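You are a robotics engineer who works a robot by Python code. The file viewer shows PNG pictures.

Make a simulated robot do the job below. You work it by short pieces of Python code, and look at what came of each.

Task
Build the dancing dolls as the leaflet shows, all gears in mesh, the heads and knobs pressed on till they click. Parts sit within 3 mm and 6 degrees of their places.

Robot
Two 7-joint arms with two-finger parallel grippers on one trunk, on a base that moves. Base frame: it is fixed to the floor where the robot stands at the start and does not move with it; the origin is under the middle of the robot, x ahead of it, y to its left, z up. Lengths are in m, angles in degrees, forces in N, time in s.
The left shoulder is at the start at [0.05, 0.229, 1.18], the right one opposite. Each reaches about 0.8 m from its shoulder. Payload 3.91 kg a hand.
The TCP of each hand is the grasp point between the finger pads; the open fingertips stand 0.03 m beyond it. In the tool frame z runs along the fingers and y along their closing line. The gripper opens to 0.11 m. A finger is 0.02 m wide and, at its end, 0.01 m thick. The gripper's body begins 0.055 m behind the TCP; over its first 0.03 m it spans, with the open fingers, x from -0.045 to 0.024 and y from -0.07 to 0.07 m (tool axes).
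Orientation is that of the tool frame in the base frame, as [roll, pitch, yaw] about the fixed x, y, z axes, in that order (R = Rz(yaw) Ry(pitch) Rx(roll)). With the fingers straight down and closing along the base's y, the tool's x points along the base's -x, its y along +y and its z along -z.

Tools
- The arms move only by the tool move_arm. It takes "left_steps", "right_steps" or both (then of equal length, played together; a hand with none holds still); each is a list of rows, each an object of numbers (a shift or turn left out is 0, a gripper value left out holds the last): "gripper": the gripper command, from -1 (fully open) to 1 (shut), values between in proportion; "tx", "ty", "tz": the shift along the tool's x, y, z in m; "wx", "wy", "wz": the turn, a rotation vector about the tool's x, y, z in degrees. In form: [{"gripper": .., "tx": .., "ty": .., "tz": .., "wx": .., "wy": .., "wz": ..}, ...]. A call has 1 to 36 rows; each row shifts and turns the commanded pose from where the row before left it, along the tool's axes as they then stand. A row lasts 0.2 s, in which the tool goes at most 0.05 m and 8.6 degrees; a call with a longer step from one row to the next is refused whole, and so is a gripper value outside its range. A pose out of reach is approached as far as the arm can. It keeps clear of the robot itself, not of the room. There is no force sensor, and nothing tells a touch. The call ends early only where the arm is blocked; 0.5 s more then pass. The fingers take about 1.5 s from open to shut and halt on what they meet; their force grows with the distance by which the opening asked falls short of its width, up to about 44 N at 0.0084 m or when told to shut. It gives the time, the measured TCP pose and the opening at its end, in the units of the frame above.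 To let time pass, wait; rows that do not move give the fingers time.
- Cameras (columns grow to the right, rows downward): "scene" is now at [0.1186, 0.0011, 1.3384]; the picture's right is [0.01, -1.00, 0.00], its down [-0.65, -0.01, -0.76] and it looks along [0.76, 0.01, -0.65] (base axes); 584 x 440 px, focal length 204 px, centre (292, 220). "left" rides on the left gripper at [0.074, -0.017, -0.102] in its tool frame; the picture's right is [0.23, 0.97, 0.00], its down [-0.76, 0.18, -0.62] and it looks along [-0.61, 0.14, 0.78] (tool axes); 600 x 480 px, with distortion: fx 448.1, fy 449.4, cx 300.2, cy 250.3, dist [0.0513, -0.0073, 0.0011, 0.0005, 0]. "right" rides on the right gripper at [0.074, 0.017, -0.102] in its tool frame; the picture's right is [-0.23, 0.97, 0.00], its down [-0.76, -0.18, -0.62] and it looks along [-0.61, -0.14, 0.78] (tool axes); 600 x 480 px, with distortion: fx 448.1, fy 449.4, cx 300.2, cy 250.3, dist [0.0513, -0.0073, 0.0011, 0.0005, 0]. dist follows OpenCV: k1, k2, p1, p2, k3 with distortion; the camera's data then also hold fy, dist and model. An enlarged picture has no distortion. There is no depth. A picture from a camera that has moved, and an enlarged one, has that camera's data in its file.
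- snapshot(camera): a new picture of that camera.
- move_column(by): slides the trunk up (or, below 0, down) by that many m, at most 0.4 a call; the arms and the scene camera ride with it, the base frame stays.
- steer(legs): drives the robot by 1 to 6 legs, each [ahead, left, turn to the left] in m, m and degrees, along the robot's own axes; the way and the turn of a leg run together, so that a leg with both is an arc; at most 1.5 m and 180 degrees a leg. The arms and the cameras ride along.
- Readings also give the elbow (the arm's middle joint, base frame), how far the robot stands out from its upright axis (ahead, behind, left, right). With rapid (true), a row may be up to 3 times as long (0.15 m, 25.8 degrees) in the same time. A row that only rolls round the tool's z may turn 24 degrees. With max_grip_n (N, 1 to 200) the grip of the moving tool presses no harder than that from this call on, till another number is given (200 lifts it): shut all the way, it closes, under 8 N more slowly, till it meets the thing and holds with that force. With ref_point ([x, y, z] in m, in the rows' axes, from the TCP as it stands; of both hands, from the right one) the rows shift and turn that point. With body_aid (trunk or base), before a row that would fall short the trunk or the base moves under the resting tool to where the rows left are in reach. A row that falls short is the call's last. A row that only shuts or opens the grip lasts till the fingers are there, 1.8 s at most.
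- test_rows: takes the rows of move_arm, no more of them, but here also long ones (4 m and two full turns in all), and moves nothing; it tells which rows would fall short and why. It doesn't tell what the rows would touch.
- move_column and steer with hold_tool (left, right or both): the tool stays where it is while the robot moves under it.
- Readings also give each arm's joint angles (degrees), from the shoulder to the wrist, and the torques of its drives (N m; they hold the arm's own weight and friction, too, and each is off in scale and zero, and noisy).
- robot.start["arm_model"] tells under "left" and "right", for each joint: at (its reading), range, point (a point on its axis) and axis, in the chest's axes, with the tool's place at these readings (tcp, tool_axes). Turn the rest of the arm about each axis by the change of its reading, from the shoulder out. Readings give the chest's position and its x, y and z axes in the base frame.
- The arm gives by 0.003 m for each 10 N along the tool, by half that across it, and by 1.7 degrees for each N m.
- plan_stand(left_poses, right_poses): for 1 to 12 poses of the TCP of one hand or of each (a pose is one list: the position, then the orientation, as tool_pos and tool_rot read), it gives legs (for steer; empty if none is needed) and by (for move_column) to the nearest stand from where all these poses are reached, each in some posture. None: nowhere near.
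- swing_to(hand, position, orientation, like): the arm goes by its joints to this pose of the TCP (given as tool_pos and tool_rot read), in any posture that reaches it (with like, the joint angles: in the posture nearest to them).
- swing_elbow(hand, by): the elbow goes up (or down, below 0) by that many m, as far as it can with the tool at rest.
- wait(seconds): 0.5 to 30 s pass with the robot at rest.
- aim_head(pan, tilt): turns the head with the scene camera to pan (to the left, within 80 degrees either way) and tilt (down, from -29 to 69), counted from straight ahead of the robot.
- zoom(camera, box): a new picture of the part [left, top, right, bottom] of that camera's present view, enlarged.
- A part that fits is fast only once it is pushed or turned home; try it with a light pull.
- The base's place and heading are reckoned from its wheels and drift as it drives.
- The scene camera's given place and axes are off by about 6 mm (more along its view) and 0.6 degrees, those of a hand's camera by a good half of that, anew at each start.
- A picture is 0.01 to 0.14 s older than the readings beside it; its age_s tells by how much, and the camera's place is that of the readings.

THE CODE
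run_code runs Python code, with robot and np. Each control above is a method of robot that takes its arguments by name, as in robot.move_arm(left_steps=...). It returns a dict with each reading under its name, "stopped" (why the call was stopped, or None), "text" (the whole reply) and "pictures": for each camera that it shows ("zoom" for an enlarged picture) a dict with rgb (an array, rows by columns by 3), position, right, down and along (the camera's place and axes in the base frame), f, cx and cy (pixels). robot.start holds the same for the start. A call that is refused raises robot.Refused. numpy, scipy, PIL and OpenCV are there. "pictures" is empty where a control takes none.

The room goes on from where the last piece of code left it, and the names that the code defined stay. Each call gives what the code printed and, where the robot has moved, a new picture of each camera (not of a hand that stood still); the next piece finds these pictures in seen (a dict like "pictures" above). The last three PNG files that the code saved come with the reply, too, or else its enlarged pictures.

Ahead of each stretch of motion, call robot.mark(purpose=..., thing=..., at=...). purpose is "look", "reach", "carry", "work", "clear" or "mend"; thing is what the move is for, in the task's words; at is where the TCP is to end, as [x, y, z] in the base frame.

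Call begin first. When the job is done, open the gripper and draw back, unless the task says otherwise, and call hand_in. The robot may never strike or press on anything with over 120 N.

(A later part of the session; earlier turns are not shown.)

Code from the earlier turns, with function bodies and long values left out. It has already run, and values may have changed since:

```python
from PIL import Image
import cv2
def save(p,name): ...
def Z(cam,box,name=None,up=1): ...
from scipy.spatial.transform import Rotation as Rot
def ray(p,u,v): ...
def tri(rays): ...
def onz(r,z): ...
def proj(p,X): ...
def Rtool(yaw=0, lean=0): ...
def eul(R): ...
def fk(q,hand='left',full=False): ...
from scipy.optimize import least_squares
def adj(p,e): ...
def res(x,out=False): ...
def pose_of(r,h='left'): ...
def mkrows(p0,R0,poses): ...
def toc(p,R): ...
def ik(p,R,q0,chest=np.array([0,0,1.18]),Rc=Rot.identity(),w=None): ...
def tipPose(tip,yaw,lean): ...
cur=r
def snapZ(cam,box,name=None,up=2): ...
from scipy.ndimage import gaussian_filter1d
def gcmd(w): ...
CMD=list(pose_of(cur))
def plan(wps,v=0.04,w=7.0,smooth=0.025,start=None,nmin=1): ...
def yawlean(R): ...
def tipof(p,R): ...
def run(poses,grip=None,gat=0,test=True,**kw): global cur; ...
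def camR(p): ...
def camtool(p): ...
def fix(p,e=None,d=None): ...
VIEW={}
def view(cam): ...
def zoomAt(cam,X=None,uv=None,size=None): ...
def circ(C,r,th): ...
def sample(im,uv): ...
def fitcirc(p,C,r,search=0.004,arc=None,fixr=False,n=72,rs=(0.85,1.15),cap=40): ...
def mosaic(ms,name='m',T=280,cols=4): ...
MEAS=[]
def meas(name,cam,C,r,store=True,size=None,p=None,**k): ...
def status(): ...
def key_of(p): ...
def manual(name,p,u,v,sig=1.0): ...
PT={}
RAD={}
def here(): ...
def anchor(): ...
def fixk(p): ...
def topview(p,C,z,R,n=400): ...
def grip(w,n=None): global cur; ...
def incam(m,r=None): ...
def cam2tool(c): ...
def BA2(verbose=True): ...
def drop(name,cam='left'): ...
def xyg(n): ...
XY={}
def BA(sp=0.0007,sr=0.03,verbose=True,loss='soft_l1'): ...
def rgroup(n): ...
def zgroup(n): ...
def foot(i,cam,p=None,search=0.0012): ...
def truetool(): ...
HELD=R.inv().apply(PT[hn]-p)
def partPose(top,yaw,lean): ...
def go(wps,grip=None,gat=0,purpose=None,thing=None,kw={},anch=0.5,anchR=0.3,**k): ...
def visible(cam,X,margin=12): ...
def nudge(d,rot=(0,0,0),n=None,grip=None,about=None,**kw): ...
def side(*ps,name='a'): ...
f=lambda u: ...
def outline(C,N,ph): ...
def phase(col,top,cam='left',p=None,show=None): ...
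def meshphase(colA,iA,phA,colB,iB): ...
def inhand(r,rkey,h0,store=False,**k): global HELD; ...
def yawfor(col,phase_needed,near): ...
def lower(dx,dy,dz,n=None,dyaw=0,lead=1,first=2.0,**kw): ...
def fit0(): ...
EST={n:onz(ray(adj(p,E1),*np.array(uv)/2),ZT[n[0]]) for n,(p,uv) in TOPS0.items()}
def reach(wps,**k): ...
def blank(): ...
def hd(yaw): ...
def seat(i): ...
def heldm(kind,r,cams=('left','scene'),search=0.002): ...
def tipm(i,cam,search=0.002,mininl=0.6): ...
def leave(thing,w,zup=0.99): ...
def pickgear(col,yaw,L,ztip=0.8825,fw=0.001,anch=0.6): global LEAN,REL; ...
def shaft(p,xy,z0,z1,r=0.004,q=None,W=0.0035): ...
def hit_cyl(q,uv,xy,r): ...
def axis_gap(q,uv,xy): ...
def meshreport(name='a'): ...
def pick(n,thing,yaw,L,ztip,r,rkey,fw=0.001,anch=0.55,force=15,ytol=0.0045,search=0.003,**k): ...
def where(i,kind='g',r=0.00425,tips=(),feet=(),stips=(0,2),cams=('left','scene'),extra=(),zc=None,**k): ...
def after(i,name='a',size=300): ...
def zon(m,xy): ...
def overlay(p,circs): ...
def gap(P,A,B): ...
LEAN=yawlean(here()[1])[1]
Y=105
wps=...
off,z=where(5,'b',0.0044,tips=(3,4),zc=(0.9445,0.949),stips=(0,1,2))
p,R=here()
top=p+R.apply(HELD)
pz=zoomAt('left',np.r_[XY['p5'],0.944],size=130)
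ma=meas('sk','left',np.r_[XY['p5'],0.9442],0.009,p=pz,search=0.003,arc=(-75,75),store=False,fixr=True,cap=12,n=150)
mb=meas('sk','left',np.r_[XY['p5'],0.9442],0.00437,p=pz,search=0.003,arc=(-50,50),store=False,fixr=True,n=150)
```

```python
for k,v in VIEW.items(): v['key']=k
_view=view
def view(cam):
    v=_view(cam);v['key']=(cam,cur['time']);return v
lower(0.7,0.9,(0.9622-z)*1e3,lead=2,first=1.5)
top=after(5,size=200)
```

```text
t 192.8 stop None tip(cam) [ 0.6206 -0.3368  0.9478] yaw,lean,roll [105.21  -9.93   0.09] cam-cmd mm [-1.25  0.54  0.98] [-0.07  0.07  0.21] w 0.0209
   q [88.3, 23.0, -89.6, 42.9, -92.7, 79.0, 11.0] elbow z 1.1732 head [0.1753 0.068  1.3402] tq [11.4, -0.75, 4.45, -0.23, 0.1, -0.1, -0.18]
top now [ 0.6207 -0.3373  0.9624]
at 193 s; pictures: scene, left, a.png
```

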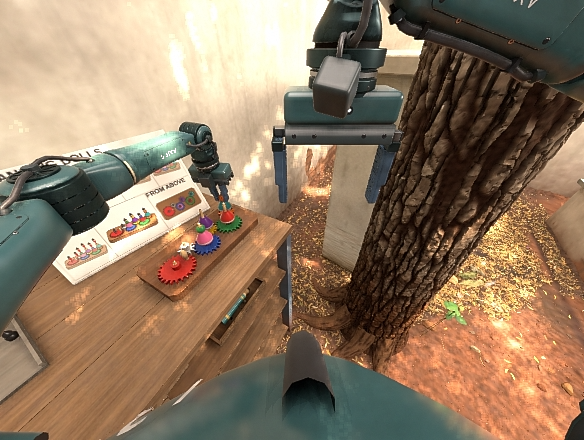

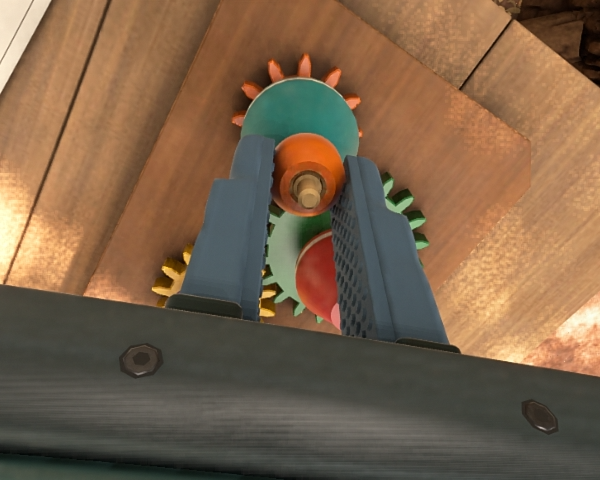

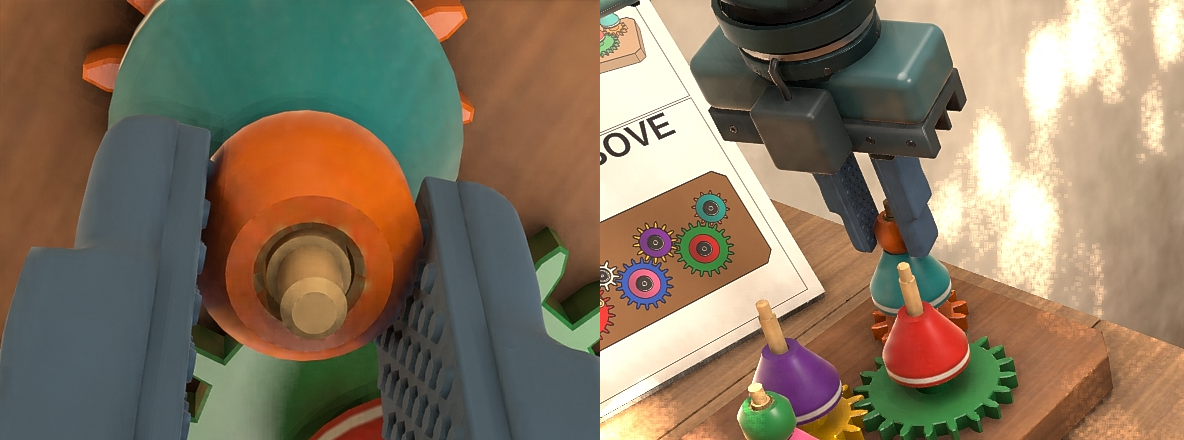

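```python
G=np.array([0.8188,0.5855,0.885]);PT['b_yellow']=G;L=6
wps=leave('orange bead',0.031)+[tipPose([0.63,-0.05,1.02],95,-5),tipPose([0.76,0.35,1.0],80,2),tipPose([0.812,0.56,0.96],76,L),tipPose([G[0],G[1],0.92],76,L)]
print(reach(wps+[tipPose([G[0],G[1]+.002,0.871],76,L)]))
go(wps,purpose='reach',thing='yellow bead',w=8,v=0.048,smooth=0.02)
m=meas('b_yellow','left',G,0.0044,search=0.004,rs=(.96,1.04));ms=[m]
for n in('h1','h2'):
    if visible('left',PT[n]): ms.append(meas(n,'left',PT[n],0.003,search=0.003,cap=15))
if visible('left',EST['b_blue']): ms.append(meas('b_blue','left',EST['b_blue'],0.0044,search=0.004,rs=(.96,1.04)))
BA(verbose=False);print(PT['b_yellow'],PT.get('b_blue'));mosaic(ms,T=160)
bb=zoomAt('left',EST['b_blue']-[0,0,0.01],size=180);Image.fromarray(bb['rgb']).resize((1200,958),Image.LANCZOS).save('b.png')
```

```text
t 193.4 stop None tip(cam) [ 0.6212 -0.3365  0.9472] yaw,lean,roll [105.13  -9.86   0.1 ] cam-cmd mm [-0.63  0.81  0.35] [-0.01  0.1   0.13] w 0.0308
   q [88.2, 23.1, -89.6, 43.0, -92.7, 78.9, 11.1] elbow z 1.1732 head [0.1753 0.068  1.3401] tq [13.05, 0.22, 5.05, -0.15, -0.01, -0.04, -0.15]
every row is in reach
t 198.7 stop None tip(cam) [0.8177 0.5835 0.9212] yaw,lean,roll [75.81  5.94 -0.03] cam-cmd mm [-1.14 -2.01  1.17] [-0.06 -0.02 -0.19] w 0.0308
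   q [92.0, 127.1, -97.4, 50.2, -92.7, 82.3, -114.8] elbow z 1.1681 head [0.1753 0.0679 1.3347] tq [-3.65, -0.22, 5.68, -0.33, -0.15, -0.01, -0.12]
b_yellow left C [0.8205 0.5865 0.885 ] r 4.39 inl 1.00 moved [1.7  0.98]
b_blue left C [0.9225 0.5829 0.886 ] r 4.36 inl 1.00 moved [-0.84 -2.15]
cost 76.4 n 228 big 0 [] now [('left', [-0.0, -0.0, 0.07], [0.0, -0.0, 0.0])]
[0.8205 0.5865 0.885 ] [0.9233 0.5835 0.885 ]
at 199 s; pictures: scene, left, m.png, b.png
```

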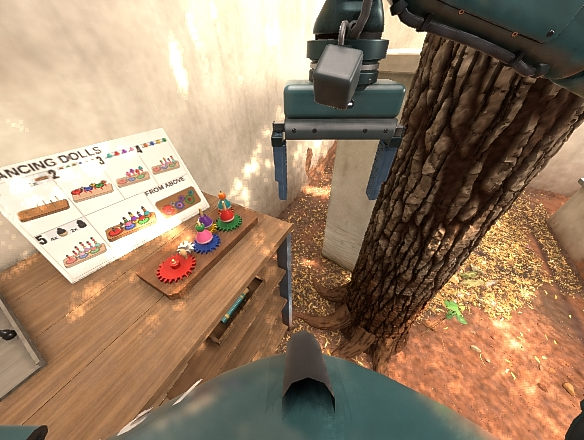

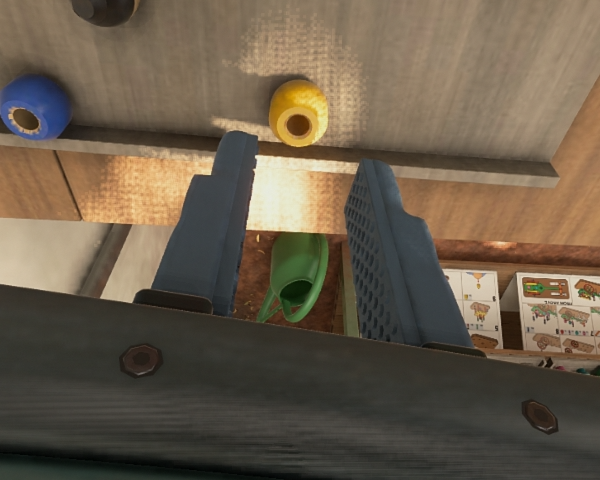

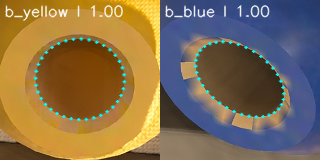

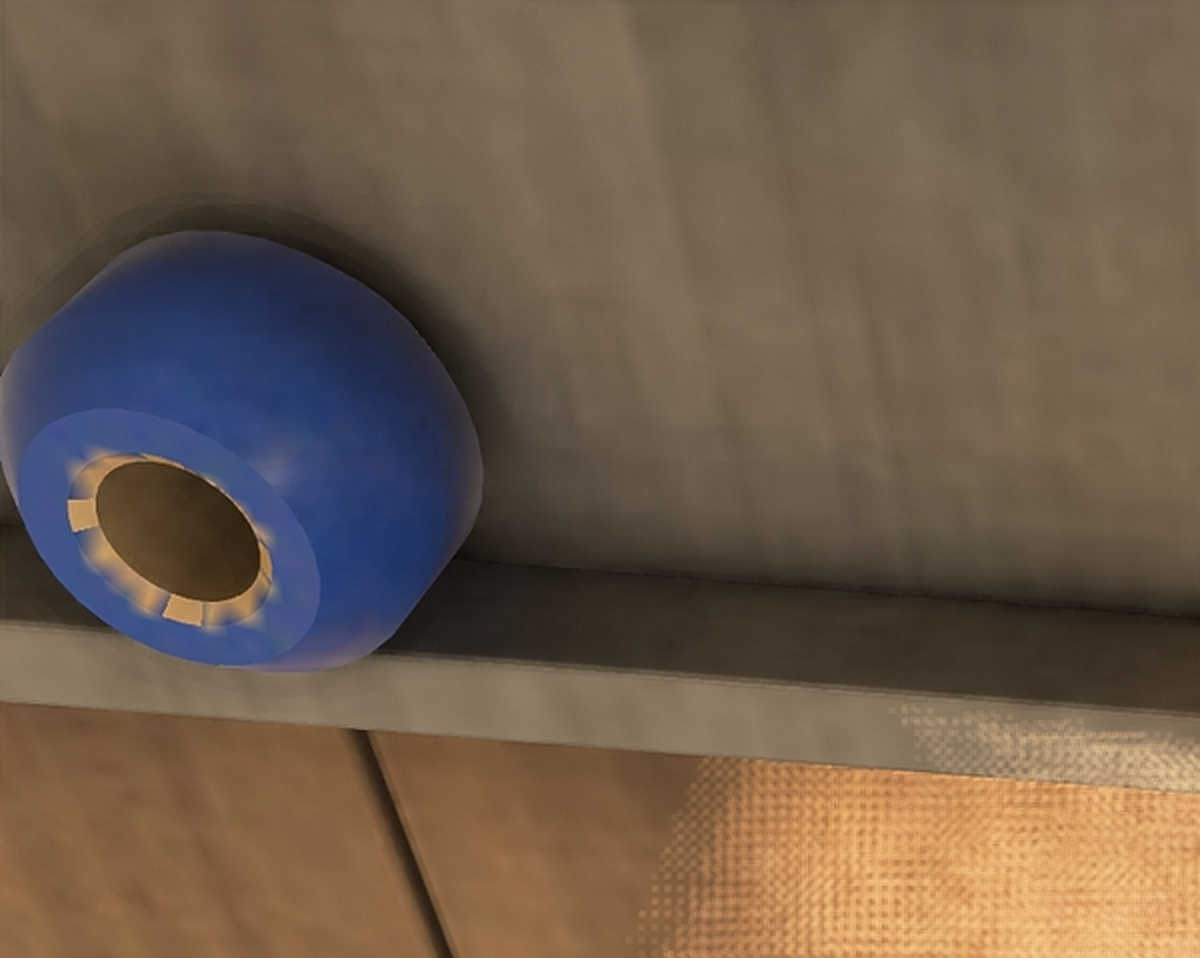

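```python
q=fixk(bb);A,B_=[onz(ray(q,u/2,v/2),0.8665) for u,v in[(470,560),(1190,617)]];A2,B2=[onz(ray(q,u/2,v/2),0.8785) for u,v in[(20,622),(1190,715)]]
print('gaps',[(n,gap(PT[n],A,B_),gap(PT[n],A2,B2)) for n in('b_blue','b_yellow')])
assert gap(PT['b_yellow'],A2,B2)[0]>0.017
pick('b_yellow','yellow bead',78,6,0.8712,0.0044,'bore_b',fw=-0.001,force=14,ytol=0.0036)
LEAN=yawlean(here()[1])[1];p=tipof(*CMD);Y=-5
wps=[tipPose([p[0],p[1]-0.003,0.93],78,6),tipPose([0.73,0.30,1.0],50,6),tipPose([0.63,-0.05,1.02],8,6),tipPose([0.62,-0.18,1.012],Y,6),partPose(np.r_[XY['p3'],1.009],Y,LEAN)]
print(LEAN,reach(wps+[partPose(np.r_[XY['p3'],0.962],Y,6)]))
go(wps,purpose='carry',thing='yellow bead',w=8,v=0.047,smooth=0.03,anch=0.3)
off,z=where(3,'b',0.0044,tips=(1,2,4,5),zc=(0.946,0.956),stips=(0,1),cams=('left',))
```

```text
gaps [('b_blue', (np.float64(0.011512362162118562), np.float64(174.18054302574765)), (np.float64(0.011044242562594765), np.float64(174.08005697913637))), ('b_yellow', (np.float64(0.018910394742637296), np.float64(174.18054302574765)), (np.float64(0.01862210395594478), np.float64(174.08005697913637)))]
t 199.9 stop None tip(cam) [0.8233 0.5842 0.8716] yaw,lean,roll [77.79  6.2  -0.25] cam-cmd mm [ 2.83 -1.36  0.38] [ 0.14 -0.29 -0.21] w 0.0308
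   q [102.1, 124.7, -106.7, 44.2, -95.7, 77.4, -114.8] elbow z 1.1425 head [0.1753 0.0679 1.3394] tq [-2.96, -2.68, 4.84, -0.42, -0.04, 0.02, -0.18]
b_yellow left C [0.8196 0.5855 0.885 ] r 4.39 inl 0.99 moved [-0.92 -0.94]
cost 77.2 n 229 big 0 [] now [('left', [0.45, 0.36, 0.18], [0.0, -0.0, -0.0])]
before [-0.0021  0.0039  0.0169] tip [0.8237 0.5846 0.8718]
Traceback (most recent call last):
  File "code95", line 4, in <module>
    pick('b_yellow','yellow bead',78,6,0.8712,0.0044,'bore_b',fw=-0.001,force=14,ytol=0.0036)
    ~~~~^^^^^^^^^^^^^^^^^^^^^^^^^^^^^^^^^^^^^^^^^^^^^^^^^^^^^^^^^^^^^^^^^^^^^^^^^^^^^^^^^^^^^
  File "code69", line 5, in pick
    assert abs(h0[1])<ytol and abs(tipof(p,R)[2]-ztip)<0.003 and m['inl']>0.6
           ^^^^^^^^^^^^^^^^^^^^^^^^^^^^^^^^^^^^^^^^^^^^^^^^^^^^^^^^^^^^^^^^^^
AssertionError
at 200 s; pictures: scene, left, 888_zoom.png
```

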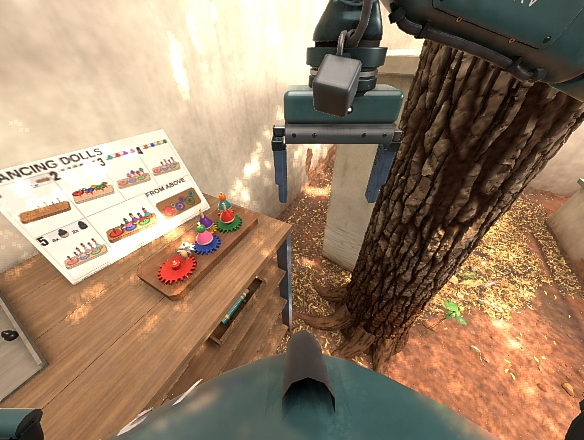

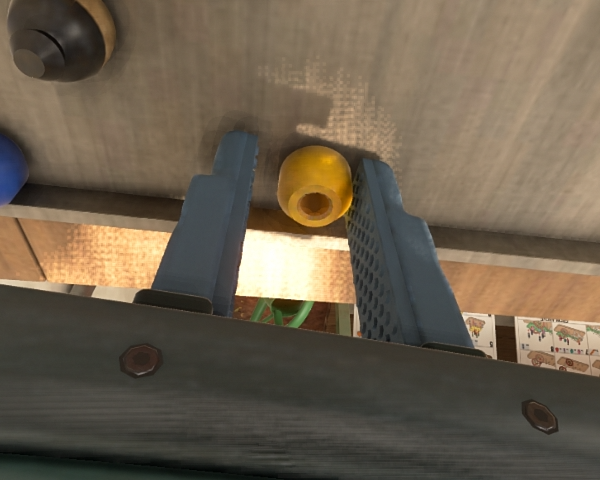

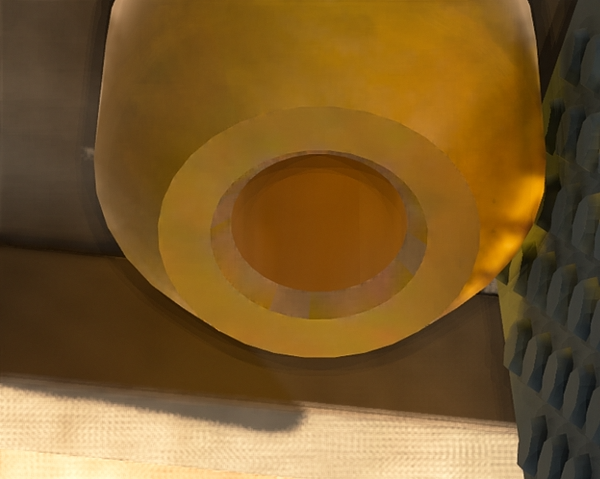

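```python
p,R=truetool();h0=R.inv().apply(PT['b_yellow']-p)
run([(CMD[0]+CMD[1].apply([0,0.0025,0]),CMD[1])],grip=0.027)
grip(0,14);h0[1]=0;m=inhand(0.0044,'bore_b',h0)
LEAN=yawlean(here()[1])[1];p=tipof(*CMD);Y=-5
wps=[tipPose([p[0],p[1]-0.003,0.93],78,6),tipPose([0.73,0.30,1.0],50,6),tipPose([0.63,-0.05,1.02],8,6),tipPose([0.62,-0.18,1.012],Y,6),partPose(np.r_[XY['p3'],1.009],Y,LEAN)]
print(LEAN,reach(wps+[partPose(np.r_[XY['p3'],0.962],Y,6)]));assert 0.02<cur['left_gripper_width']<0.0225 and m['inl']>0.8
go(wps,purpose='carry',thing='yellow bead',w=8,v=0.047,smooth=0.03,anch=0.3)
off,z=where(3,'b',0.0044,tips=(1,2,4,5),zc=(0.946,0.956),stips=(0,1),cams=('left',))
```

```text
t 200.6 stop None tip(cam) [0.8202 0.5869 0.871 ] yaw,lean,roll [77.79  6.28 -0.31] cam-cmd mm [ 2.2   0.72 -0.22] [ 0.21 -0.36 -0.21] w 0.028
   q [102.0, 125.3, -106.8, 45.0, -95.7, 77.3, -114.6] elbow z 1.1406 head [0.1754 0.0679 1.3394] tq [-3.12, -2.59, 4.99, -0.51, -0.04, 0.1, -0.15]
t 201.6 stop None tip(cam) [0.8201 0.5868 0.8711] yaw,lean,roll [77.8   6.26 -0.31] cam-cmd mm [ 2.07  0.7  -0.14] [ 0.19 -0.35 -0.2 ] w 0.0222
   q [102.0, 125.3, -106.8, 45.0, -95.7, 77.3, -114.7] elbow z 1.1406 head [0.1753 0.0679 1.3394] tq [-3.14, -2.64, 4.95, -0.32, -0.05, 0.05, -0.15]
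held left C [0.82   0.5879 0.8843] r 4.45 inl 0.97 moved [-0.19  0.39]
in hand by size [-0.0015  0.0001  0.0155] by height [-0.0024  0.0003  0.0169]
6.263144230043872 every row is in reach
t 206.4 stop None tip(cam) [ 0.6159 -0.2388  0.9935] yaw,lean,roll [-5.03  6.26 -0.02] cam-cmd mm [-1.27  2.61 -1.87] [-0.02  0.   -0.03] w 0.0222
   q [87.0, 37.7, -78.4, 71.5, -101.7, 98.8, -87.0] elbow z 1.1702 head [0.1752 0.0677 1.3388] tq [11.23, 0.39, 6.8, 0.98, -0.16, 0.04, -0.11]
p1 left C [ 0.6149 -0.152   0.9194] r 2.99 inl 0.97 moved [0.14 0.7 ]
p2 left C [ 0.576  -0.1922  0.9735] r 2.99 inl 1.00 moved [0.14 0.78]
p0 scene C [ 0.5866 -0.095   0.9194] r 3.01 inl 1.00 moved [-0.11  0.14]
p1 scene C [ 0.6147 -0.1526  0.9194] r 3.01 inl 0.82 moved [-0.06  0.13]
heldb206.4 left C [ 0.6166 -0.2387  1.0071] r 4.44 inl 1.00 moved [-0.02  0.01]
cost 78.5 n 234 big 0 [] now [('left', [-0.14, -0.79, 0.05], [0.01, 0.0, 0.01]), ('scene', [0.01, -0.04, 0.03], [-0.0, -0.0, -0.0])]
top [ 0.6156 -0.2395  1.0082] in tool [-0.0015  0.0001  0.0154] OFFSET mm [-2.21  1.74]
by shaft mm [-2.35  1.69] lat 0.04 rad 0.14 s 59
at 206 s; pictures: scene, left, m.png
```

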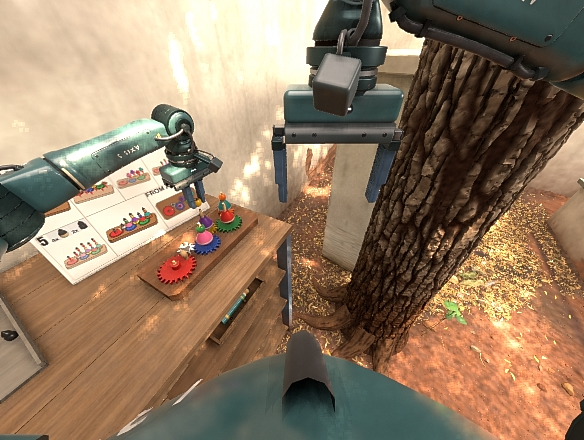

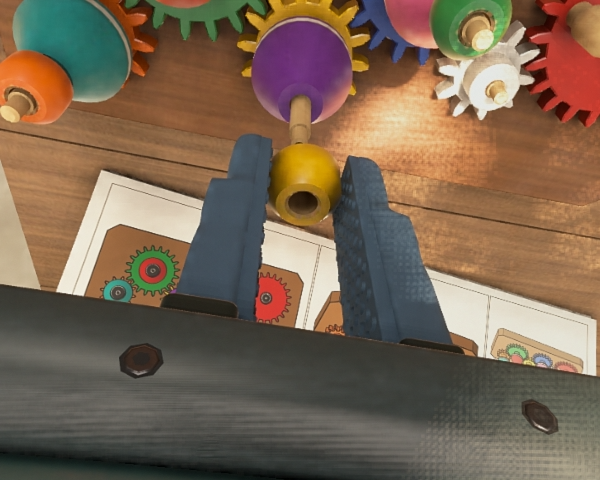

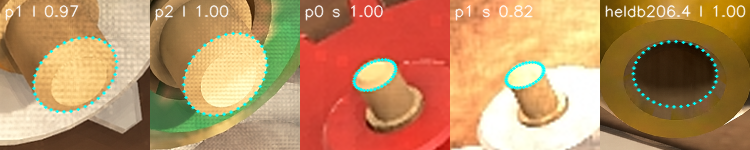

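```python
def tilt(m,r,W=3):
    p=m['p'];q=fixk(p);im=cv2.GaussianBlur(p['rgb'].astype(np.float32),(0,0),0.9);th=np.linspace(0,2*np.pi,120,endpoint=False)
    def pts(x,t=th): return proj(q,x[:3]+Rot.from_rotvec([x[3],x[4],0]).apply(r*np.c_[np.cos(t),np.sin(t),0*t]))
    o=q['position'];x=np.r_[o+(m['C']-o)*r/m['r'],0,0]
    for W_ in(W,2,2):
        uv=pts(x);t=pts(x,th+1e-3)-uv;nn=np.c_[t[:,1],-t[:,0]];nn/=np.linalg.norm(nn,axis=1)[:,None]
        s=np.arange(-W_,W_+.01,0.1)[None,:,None];P=uv[:,None]+s*nn[:,None];G=np.linalg.norm(sample(im,P+.7*nn[:,None])-sample(im,P-.7*nn[:,None]),axis=-1);G=gaussian_filter1d(G,3,axis=1);E=P[np.arange(len(th)),G.argmax(1)]
        so=least_squares(lambda x:((pts(x)-E)*nn).sum(1),x,loss='cauchy',f_scale=0.3,x_scale=[1e-4]*3+[1e-2]*2);x=so.x
    n=Rot.from_rotvec([x[3],x[4],0]).apply([0,0,1]);print('centre',x[:3],'top leans deg (x,y)',np.degrees(n[:2]).round(1),'res',np.median(np.abs(so.fun)).round(2));return x[:3],n
for m in [m for m in MEAS if m['name'].startswith('heldb') or m['name']=='b_yellow']:
    print(m['name'],m['key'],end=' ');c,n=tilt(m,RAD['bore_b'])
blank()
```

```text
heldb176.3 ('left', 176.3) centre [ 0.5713 -0.1928  1.0108] top leans deg (x,y) [ 7.3 -4.4] res 0.82
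heldb177.5 ('left', 177.5) centre [ 0.575  -0.1926  0.9916] top leans deg (x,y) [-0.3 -0.3] res 0.11
heldb189.9 ('left', 189.9) centre [ 0.6195 -0.3388  1.0079] top leans deg (x,y) [0.2 0. ] res 0.1
heldb191.2 ('left', 191.2) centre [ 0.6206 -0.3409  0.994 ] top leans deg (x,y) [-0.2  0.2] res 0.11
b_yellow ('left', 198.7) centre [0.8207 0.5912 0.8763] top leans deg (x,y) [  3.5 -20. ] res 0.8
b_yellow ('left', 199.9) centre [0.8197 0.5838 0.8875] top leans deg (x,y) [1.2 3.2] res 0.97
heldb206.4 ('left', 206.4) centre [ 0.6132 -0.2392  1.0112] top leans deg (x,y) [2.3 1.9] res 1.08
at 206 s; pictures: m.png
```

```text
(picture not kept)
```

```python
_tilt=tilt
def tilt(m,r):
    q=fixk(m['p']);o,d=ray(q,*m['uv']);m2=dict(m);m2['C']=o+d*(r/m['ra'])/(d@q['along']);m2['r']=r;return _tilt(m2,r)
for m in [m for m in MEAS if m['name'].startswith('heldb') or m['name']=='b_yellow']:
    print(m['name'],m['key'],end=' ');c,n=tilt(m,RAD['bore_b'])
print((c[:2]-XY['p3'])*1e3,((c-n*0.018)[:2]-XY['p3'])*1e3);blank()
```

```text
heldb176.3 ('left', 176.3) centre [ 0.575  -0.1927  1.0059] top leans deg (x,y) [-0.4 -0.3] res 0.1
heldb177.5 ('left', 177.5) centre [ 0.575  -0.1926  0.9916] top leans deg (x,y) [-0.4 -0.3] res 0.1
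heldb189.9 ('left', 189.9) centre [ 0.6195 -0.3388  1.0079] top leans deg (x,y) [ 0.2 -0. ] res 0.1
heldb191.2 ('left', 191.2) centre [ 0.6206 -0.3409  0.994 ] top leans deg (x,y) [-0.2  0.2] res 0.1
b_yellow ('left', 198.7) centre [0.82   0.5862 0.8849] top leans deg (x,y) [-0.1 -0.1] res 0.1
b_yellow ('left', 199.9) centre [0.82   0.5861 0.885 ] top leans deg (x,y) [-0.  -0.1] res 0.1
heldb206.4 ('left', 206.4) centre [ 0.6157 -0.2395  1.0081] top leans deg (x,y) [-0.  -0.1] res 0.1
[-2.1826  1.7432] [-2.1784  1.7762]
at 206 s; pictures: m.png
```

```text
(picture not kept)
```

```python
HELD=np.array([-0.0015,0.0001,0.0154])
lower(1.1,-1.7,(0.9935-z)*1e3)
off,z=where(3,'b',0.0044,tips=(1,2,4,5),zc=(0.946,0.954),stips=(0,1),cams=('left',))
assert np.linalg.norm(off)<1.6
lower(*(-0.65*off),(0.9628-z)*1e3,lead=2,first=1.5)
top=after(3,size=200)
```

```text
t 207.4 stop None tip(cam) [ 0.6184 -0.2412  0.9802] yaw,lean,roll [-4.9   6.35 -0.15] cam-cmd mm [ 0.03  1.99 -0.51] [-0.16 -0.08  0.1 ] w 0.0222
   q [85.7, 37.7, -78.8, 71.0, -102.5, 97.1, -87.4] elbow z 1.1667 head [0.1754 0.068  1.3389] tq [11.48, 0.39, 6.62, 0.94, -0.1, 0.07, -0.15]
p1 left C [ 0.6147 -0.1522  0.9195] r 3.00 inl 0.93 moved [-0.02  0.44]
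p2 left C [ 0.5757 -0.1927  0.9735] r 3.01 inl 0.99 moved [-0.12  0.25]
p0 scene C [ 0.5867 -0.0951  0.9195] r 3.01 inl 1.00 moved [0.03 0.05]
p1 scene C [ 0.6147 -0.1527  0.9195] r 3.02 inl 0.81 moved [-0.02  0.  ]
heldb207.4 left C [ 0.6182 -0.2411  0.9948] r 4.40 inl 1.00 moved [-0.03 -0.04]
cost 80.7 n 239 big 0 [] now [('left', [0.31, 0.11, -0.62], [-0.03, 0.01, -0.02]), ('scene', [-0.0, -0.01, -0.0], [-0.0, 0.0, -0.0])]
top [ 0.6185 -0.2411  0.9942] in tool [-0.0015  0.0001  0.0154] OFFSET mm [0.64 0.16]
by shaft mm [0.64 0.09] lat 0.08 rad 0.01 s 63
t 209.1 stop None tip(cam) [ 0.6184 -0.2408  0.9477] yaw,lean,roll [-4.97  6.37 -0.15] cam-cmd mm [ 0.49  2.48 -1.57] [-0.16 -0.09  0.03] w 0.0222
   q [82.7, 37.8, -79.8, 71.2, -103.7, 93.8, -86.9] elbow z 1.1503 head [0.1753 0.068  1.3389] tq [10.73, -0.31, 6.16, 0.5, 0.04, -0.03, -0.18]
top now [ 0.6183 -0.2407  0.9624]
at 209 s; pictures: scene, left, m.png, a.png
```

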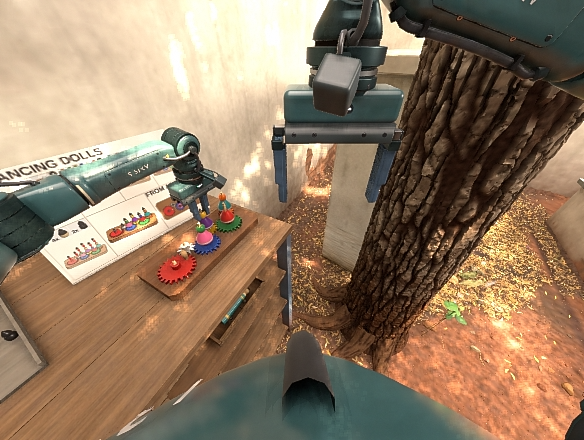

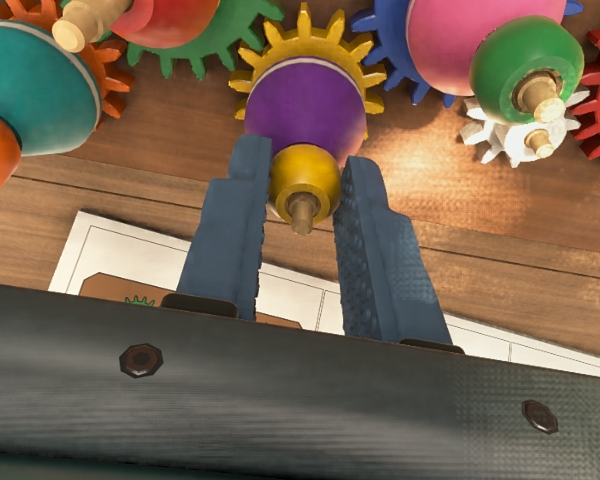

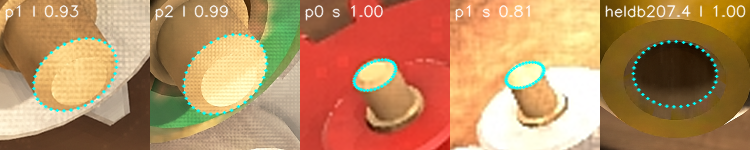

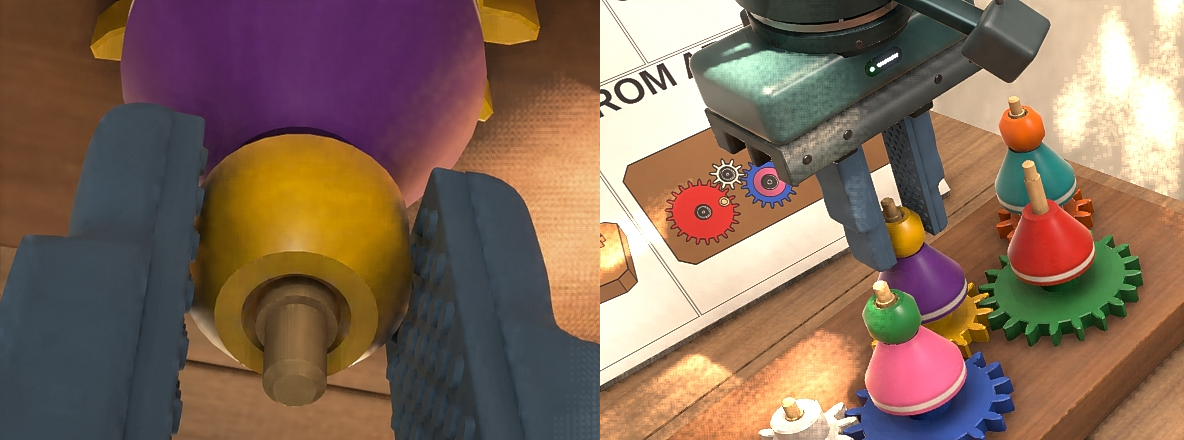

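```python
G=PT['b_blue'];nrm=hd(84.1);best=[]
Sh=np.array([0.3545,0.223,1.177])
def fingerpts(w):
    return np.array([[x,s*y,z] for x in np.linspace(-.0097,.0097,15) for s in(1,-1) for y in(w/2,w/2+.006,w/2+.011) for z in(.03,.026,.022,.018)])
FPts=fingerpts(0.031)
for yaw in range(56,86,2):
  for L in range(20,44,2):
    R=Rtool(yaw,L)
    for s in np.arange(-0.002,0.008,0.001):
      for zt_ in np.arange(0.871,0.882,0.0005):
        tip=np.r_[G[:2],zt_]-s*hd(yaw);p=tip-R.apply([0,0,.03]);W=p-R.apply([0,0,.19]);d=np.linalg.norm(W-Sh)
        if d>0.604: continue
        P=p+R.apply(FPts);a=(P-G)@nrm-0.0113;b=0.8785-P[:,2]
        cl=min(np.hypot(np.maximum(-a,0),np.maximum(-b,0)).min(),P[:,2].min()-0.8665)
        e=R.inv().apply(np.r_[G[:2],0.8762]-p);inside=min(0.03-e[2],0.0097-abs(e[0]))
        best.append((min(cl,inside),cl,inside,yaw,L,s,zt_,d))
best.sort(reverse=True)
for b_ in best[:6]:print(np.round(b_,4))
for Lm in(28,30,32,34):print(Lm,np.round([b_ for b_ in best if b_[4]<=Lm][0],4))
blank()
```

```text
[ 0.0021  0.0021  0.0022 80.     40.     -0.002   0.875   0.6028]
[ 0.002   0.002   0.0022 80.     42.     -0.002   0.875   0.601 ]
[ 0.0019  0.0021  0.0019 78.     42.     -0.002   0.8755  0.5967]
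[ 0.0019  0.0025  0.0019 80.     42.     -0.002   0.8755  0.6009]
[ 0.0018  0.0026  0.0018 80.     40.     -0.002   0.8755  0.6027]
[ 0.0018  0.0019  0.0018 78.     40.     -0.002   0.8755  0.5988]
28 [ 0.0011  0.0012  0.0011 68.     26.      0.006   0.872   0.6021]
30 [ 0.0013  0.0013  0.0013 74.     30.      0.003   0.873   0.6038]
32 [ 0.0013  0.0013  0.0013 74.     30.      0.003   0.873   0.6038]
34 [ 0.0013  0.0013  0.0013 74.     30.      0.003   0.873   0.6038]
at 209 s; pictures: m.png
```

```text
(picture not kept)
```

```python
for Lm in(32,34,36,38,40):
    c=[b_ for b_ in best if b_[4]<=Lm and b_[2]>=0.0009 and b_[7]<=0.602];c.sort(key=lambda b_:-b_[1]);print(Lm,np.round(c[0],4))
p=tipof(*CMD);y,l,_=yawlean(CMD[1])
for yaw,L in((76,36),(76,38),(78,40),(74,36)):
    w=[tipPose([p[0],p[1],0.99],y,l),tipPose([0.66,0.05,1.01],20,15),tipPose([0.85,0.45,0.97],65,33),tipPose([G[0]-0.002,G[1]-0.008,0.915],yaw,L),tipPose([G[0]+0.002,G[1]+0.003,0.874],yaw,L),tipPose([G[0],G[1]-0.01,0.93],yaw,L),tipPose([0.64,0.0,1.02],20,L),tipPose([0.575,-0.294,1.0],-8,L),tipPose([0.575,-0.294,0.95],-8,L)]
    print(yaw,L,reach(w))
```

```text
32 [ 0.0009  0.0014  0.0009 70.     28.      0.005   0.8725  0.6009]
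34 [ 0.0011  0.0016  0.0011 76.     34.      0.002   0.8735  0.6009]
36 [ 0.0009  0.0017  0.0009 76.     36.     -0.002   0.8765  0.5998]
38 [ 0.0009  0.0025  0.0009 78.     38.      0.      0.875   0.6   ]
40 [ 0.0011  0.0027  0.0011 78.     40.     -0.002   0.8765  0.5985]
76 36 every row is in reach
76 38 left hand would fall short: row 7, 8, 9 (row 7: joint 6 at its end (1 is at the shoulder); short by 0.128 m and 12.0 degrees; another posture of the arm reaches the last pose; with body_aid the robot looks for a place from which the rows are in reach)
78 40 left hand would fall short: row 7, 8, 9 (row 7: joint 6 at its end (1 is at the shoulder); short by 0.133 m and 12.0 degrees; another posture of the arm reaches the last pose; with body_aid the robot looks for a place from which the rows are in reach)
74 36 every row is in reach
at 209 s; pictures: scene
```

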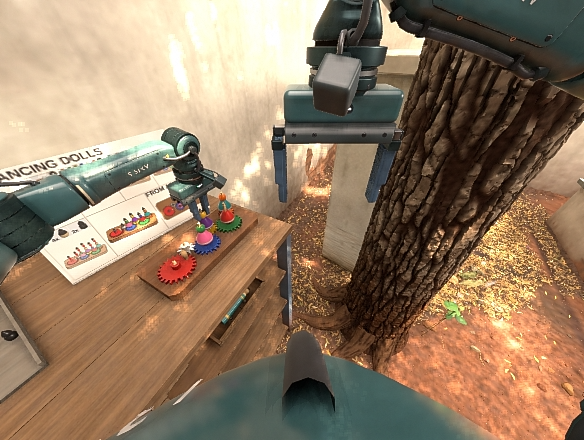

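```python
yaw,L=78,38
w=[tipPose([p[0],p[1],0.99],y,l),tipPose([0.66,0.05,1.01],10,12),tipPose([0.85,0.45,0.97],60,33),tipPose([G[0]-0.001,G[1]-0.005,0.905],yaw,L),tipPose([G[0]+0.002,G[1]+0.003,0.874],yaw,L),tipPose([G[0],G[1]-0.01,0.93],yaw,L),tipPose([0.78,0.25,1.0],15,L),tipPose([0.64,-0.05,1.02],-35,L),tipPose([0.575,-0.294,1.0],-45,L),tipPose([0.575,-0.294,0.95],-45,L)]
t=reach(w);print(t);assert 'every' in t
wps=leave('yellow bead',0.032)+w[1:4]
go(wps,purpose='reach',thing='blue bead',w=8,v=0.047,smooth=0.02)
m=meas('b_blue','left',G,0.0044,search=0.004,rs=(.96,1.04));ms=[m]
if visible('left',PT['h1']): ms.append(meas('h1','left',PT['h1'],0.003,search=0.003,cap=15))
BA(verbose=False);print(PT['b_blue'],tipof(*truetool()));mosaic(ms,T=160)
```

```text
every row is in reach
t 209.7 stop None tip(cam) [ 0.6179 -0.2421  0.9475] yaw,lean,roll [-4.96  6.33 -0.19] cam-cmd mm [ 0.02  1.23 -1.73] [-0.2  -0.05  0.04] w 0.0325
   q [82.7, 37.8, -79.8, 71.3, -103.7, 93.7, -86.9] elbow z 1.151 head [0.1753 0.068  1.3389] tq [11.76, 0.55, 6.87, 0.96, -0.02, 0.15, -0.13]
t 214.6 stop None tip(cam) [0.9243 0.5765 0.9076] yaw,lean,roll [78.18 37.97 -0.23] cam-cmd mm [ 2.49 -1.49  2.6 ] [-0.08 -0.22  0.18] w 0.0325
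   q [92.4, 103.6, -123.5, 36.3, -104.8, 64.9, -91.9] elbow z 1.168 head [0.1753 0.0678 1.3397] tq [-0.38, -0.36, 3.42, -3.29, -0.64, 0.06, -0.11]
b_blue left C [0.9226 0.5852 0.885 ] r 4.41 inl 0.71 moved [-0.12  2.19]
h1 left C [0.882  0.5432 0.8956] r 2.99 inl 0.93 moved [0.44 1.01]
cost 82.8 n 241 big 0 [] now [('left', [-0.22, -0.79, -0.23], [-0.0, 0.0, -0.0])]
[0.9223 0.5834 0.8854] [0.924  0.5757 0.9073]
at 215 s; pictures: scene, left, m.png
```

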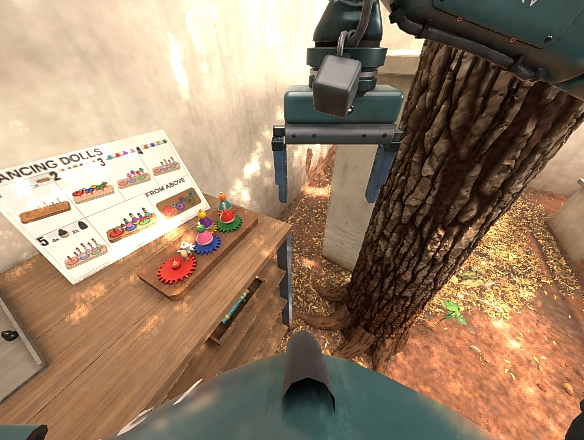

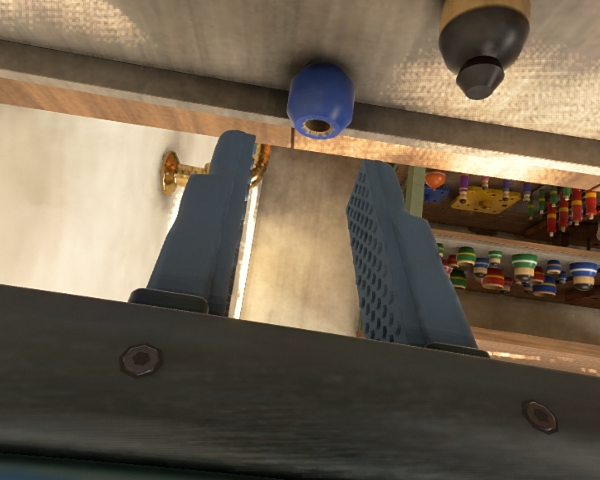

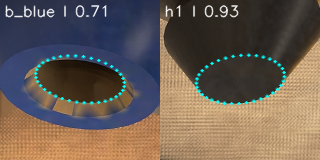

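```python
pa=zoomAt('left',PT['b_blue']-[0,0,0.009],size=110);ph_=zoomAt('left',uv=(485,55),size=135)
Image.fromarray(np.hstack([pa['rgb'],ph_['rgb']])).save('b.png')
G=PT['b_blue']
go([tipPose(np.r_[G[:2],0.8815]-0.001*hd(78),78,38)],v=0.012,anch=0.55,purpose='reach',thing='blue bead')
def bmeas():
    ms=[meas('b_blue','left',PT['b_blue'],0.0044,search=0.002,fixr=True)];ms[0]['ra']=None;ms[0]['sig']=2.0
    if visible('left',PT['h1']): ms.append(meas('h1','left',PT['h1'],0.003,search=0.002,cap=15,rs=(.97,1.03)))
    BA(verbose=False);p,R=truetool();t=tipof(p,R);print('tip',t,'ahead, left, up of bead mm',np.round([(t-PT['b_blue'])@hd(78)*1e3,(t-PT['b_blue'])@hd(168)*1e3,(t[2]-0.8665)*1e3],1));mosaic(ms,T=160);return t
t=bmeas()
```

```text
t 215.7 stop None tip(cam) [0.9223 0.5837 0.8823] yaw,lean,roll [78.17 38.11 -0.23] cam-cmd mm [0.16 1.23 0.72] [ 0.07 -0.24  0.17] w 0.0325
   q [100.4, 100.9, -141.1, 31.5, -96.0, 59.6, -92.6] elbow z 1.157 head [0.1753 0.068  1.3397] tq [0.22, -2.86, 2.71, -4.71, -0.49, 0.06, -0.18]
b_blue left C [0.9221 0.5833 0.8854] r 4.40 inl 0.50 moved [-0.18 -0.07]
h1 left C [0.882  0.5422 0.8955] r 2.96 inl 0.96 moved [ 0.21 -0.1 ]
cost 83.5 n 243 big 0 [] now [('left', [0.07, -0.56, 0.33], [-0.0, 0.0, -0.0])]
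tip [0.9224 0.5831 0.8826] ahead, left, up of bead mm [-0.2 -0.1 16.1]
at 216 s; pictures: scene, left, b.png, m.png
```

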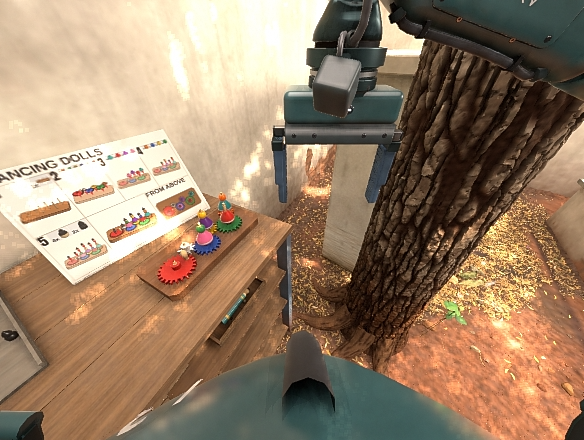

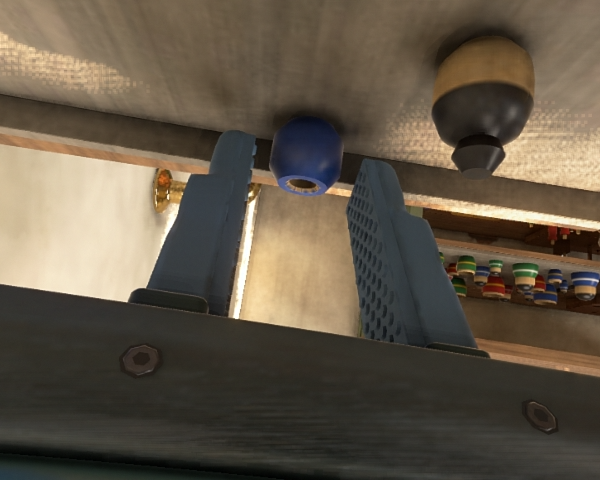

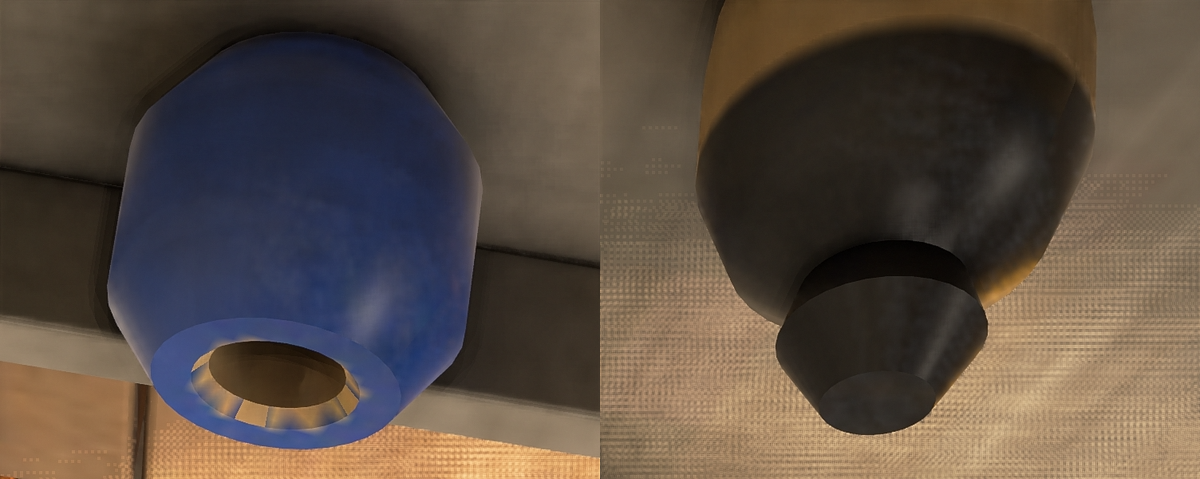

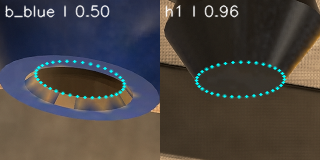

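```python
nudge([0,-0.3,-7.0],n=2,about=np.array([0,0,.03]))
t=bmeas()
p,R=truetool();h0=R.inv().apply(PT['b_blue']-p);print(h0);assert t[2]<0.8775
grip(0,16)
p,R=here();mh=meas('held','left',p+R.apply(h0),0.008,search=0.002,store=False,rs=(.97,1.03),cap=20,n=120)
side(zoomAt('left',p+R.apply(h0)-[0,0,.009],size=150));mosaic([mh])
```

```text
t 216.4 stop None tip(cam) [0.9221 0.5826 0.8752] yaw,lean,roll [78.14 38.01 -0.14] cam-cmd mm [-0.04  0.48  0.71] [-0.02 -0.13  0.14] w 0.0325
   q [108.3, 101.0, -147.4, 30.1, -97.6, 59.5, -93.0] elbow z 1.147 head [0.1753 0.0679 1.3394] tq [0.29, -4.49, 2.19, -4.75, -0.42, 0.0, -0.17]
   dq [ 7.9  0.1 -6.3 -1.4 -1.6 -0.1 -0.4]
b_blue left C [0.922  0.5848 0.8855] r 4.40 inl 0.56 moved [-0.27  1.47]
h1 left C [0.8809 0.5437 0.8955] r 3.04 inl 0.92 moved [-0.84  1.35]
cost 83.9 n 245 big 0 [] now [('left', [0.33, 0.03, -0.49], [-0.0, -0.0, -0.0])]
tip [0.9224 0.5826 0.8747] ahead, left, up of bead mm [-0.7 -0.3  8.2]
[-0.0072  0.0003  0.0219]
t 217.9 stop None tip(cam) [0.9222 0.5824 0.8753] yaw,lean,roll [78.13 37.98 -0.17] cam-cmd mm [0.09 0.36 0.76] [-0.05 -0.17  0.13] w 0.0221
   q [108.3, 101.0, -147.4, 30.1, -97.5, 59.5, -93.0] elbow z 1.147 head [0.1753 0.0679 1.3394] tq [0.11, -4.16, 2.34, -4.44, -0.51, 0.08, -0.15]
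held left C [0.9226 0.5859 0.8861] r 8.15 inl 0.97 moved [0.52 2.76]
at 218 s; pictures: scene, left, a.png, m.png
```

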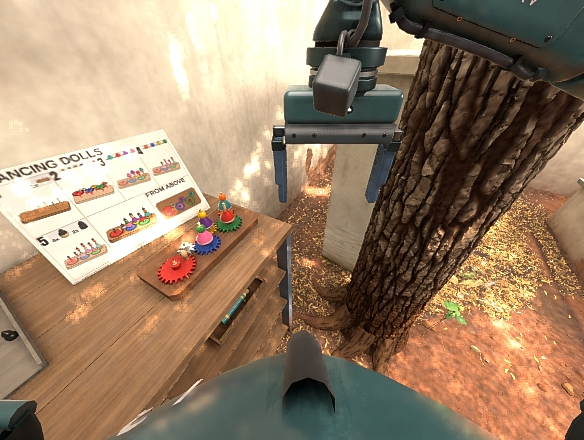

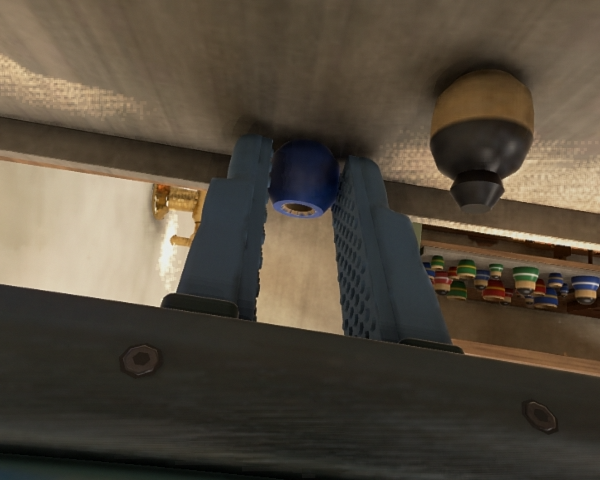

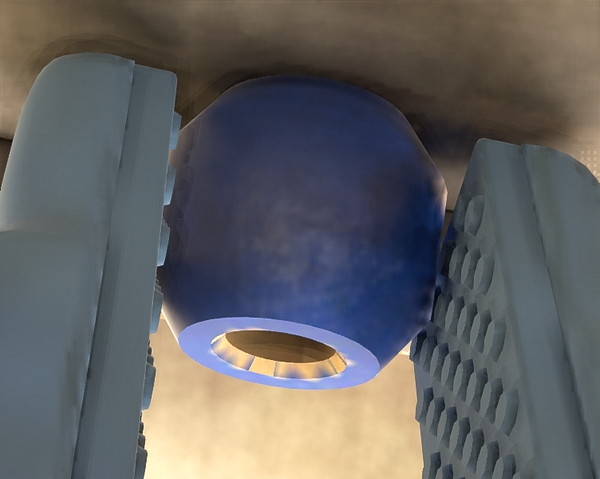

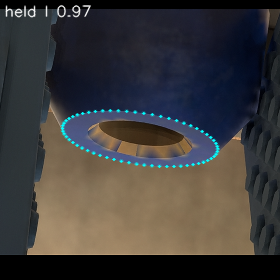

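```python
rr=[]
for m in [m for m in MEAS if m['name'] in('heldb189.9','heldb206.4','heldb207.4','heldb177.5')]:
    C=PT[m['name']];q=fixk(m['p']);o,d=ray(fix(m['p']),*proj(q,C+[0,0,.0013])[0]);mt=fitcirc(m['p'],onz((o,d),C[2]),0.008,search=0.0005,rs=(.98,1.02),cap=15,n=120)
    P=zon(mt,C[:2]);r_=mt['ra']*((P-q['position'])@q['along']);print(m['name'],round(mt['inl'],2),(P-C)*1e3,r_*1e3)
    if mt['inl']>0.7: rr.append(r_)
RT=float(np.median(rr));c,n=tilt(mh,RT)
HELD=cam2tool(incam(mh,RT));print('top face in tool',HELD)
LEAN=yawlean(here()[1])[1];p=tipof(*CMD);Y=-40
wps=[tipPose([p[0]-0.001,p[1]-0.006,0.93],78,38),tipPose([0.78,0.25,1.0],15,38),tipPose([0.63,-0.05,1.025],-33,38),tipPose([0.585,-0.23,1.015],Y,38),partPose(np.r_[XY['p4'],1.011],Y,LEAN)]
t=reach(wps+[partPose(np.r_[XY['p4'],0.963],Y,38)]);print(t);assert 'every' in t
go(wps,purpose='carry',thing='blue bead',w=8,v=0.045,smooth=0.025,anch=0.3)
p,R=here();side(zoomAt('left',p+R.apply(HELD)-[0,0,.025],size=260),zoomAt('scene',p+R.apply(HELD)))
```

```text
heldb177.5 0.8 [ 0.0002 -0.0011  0.9858] 7.980741189489596
heldb189.9 0.9 [0.0032 0.0023 1.0188] 7.976705800628077
heldb206.4 0.98 [ 0.0003 -0.0029  0.998 ] 7.977701458796815
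heldb207.4 0.97 [-0.0002  0.0017  0.9911] 7.975364407442649
centre [0.9223 0.583  0.8871] top leans deg (x,y) [ 0. -0.] res 0.1
top face in tool [-0.0077 -0.      0.021 ]
every row is in reach
t 223.2 stop None tip(cam) [ 0.5717 -0.2902  0.9996] yaw,lean,roll [-40.07  37.69  -0.33] cam-cmd mm [-2.68  3.54  0.51] [-0.07  0.44 -0.07] w 0.0221
   q [83.4, 37.2, -81.6, 95.5, -132.3, 89.7, -98.1] elbow z 1.1528 head [0.1753 0.0679 1.3354] tq [10.43, 0.4, 7.33, 0.83, -0.69, -0.04, -0.12]
at 223 s; pictures: scene, left, a.png
```

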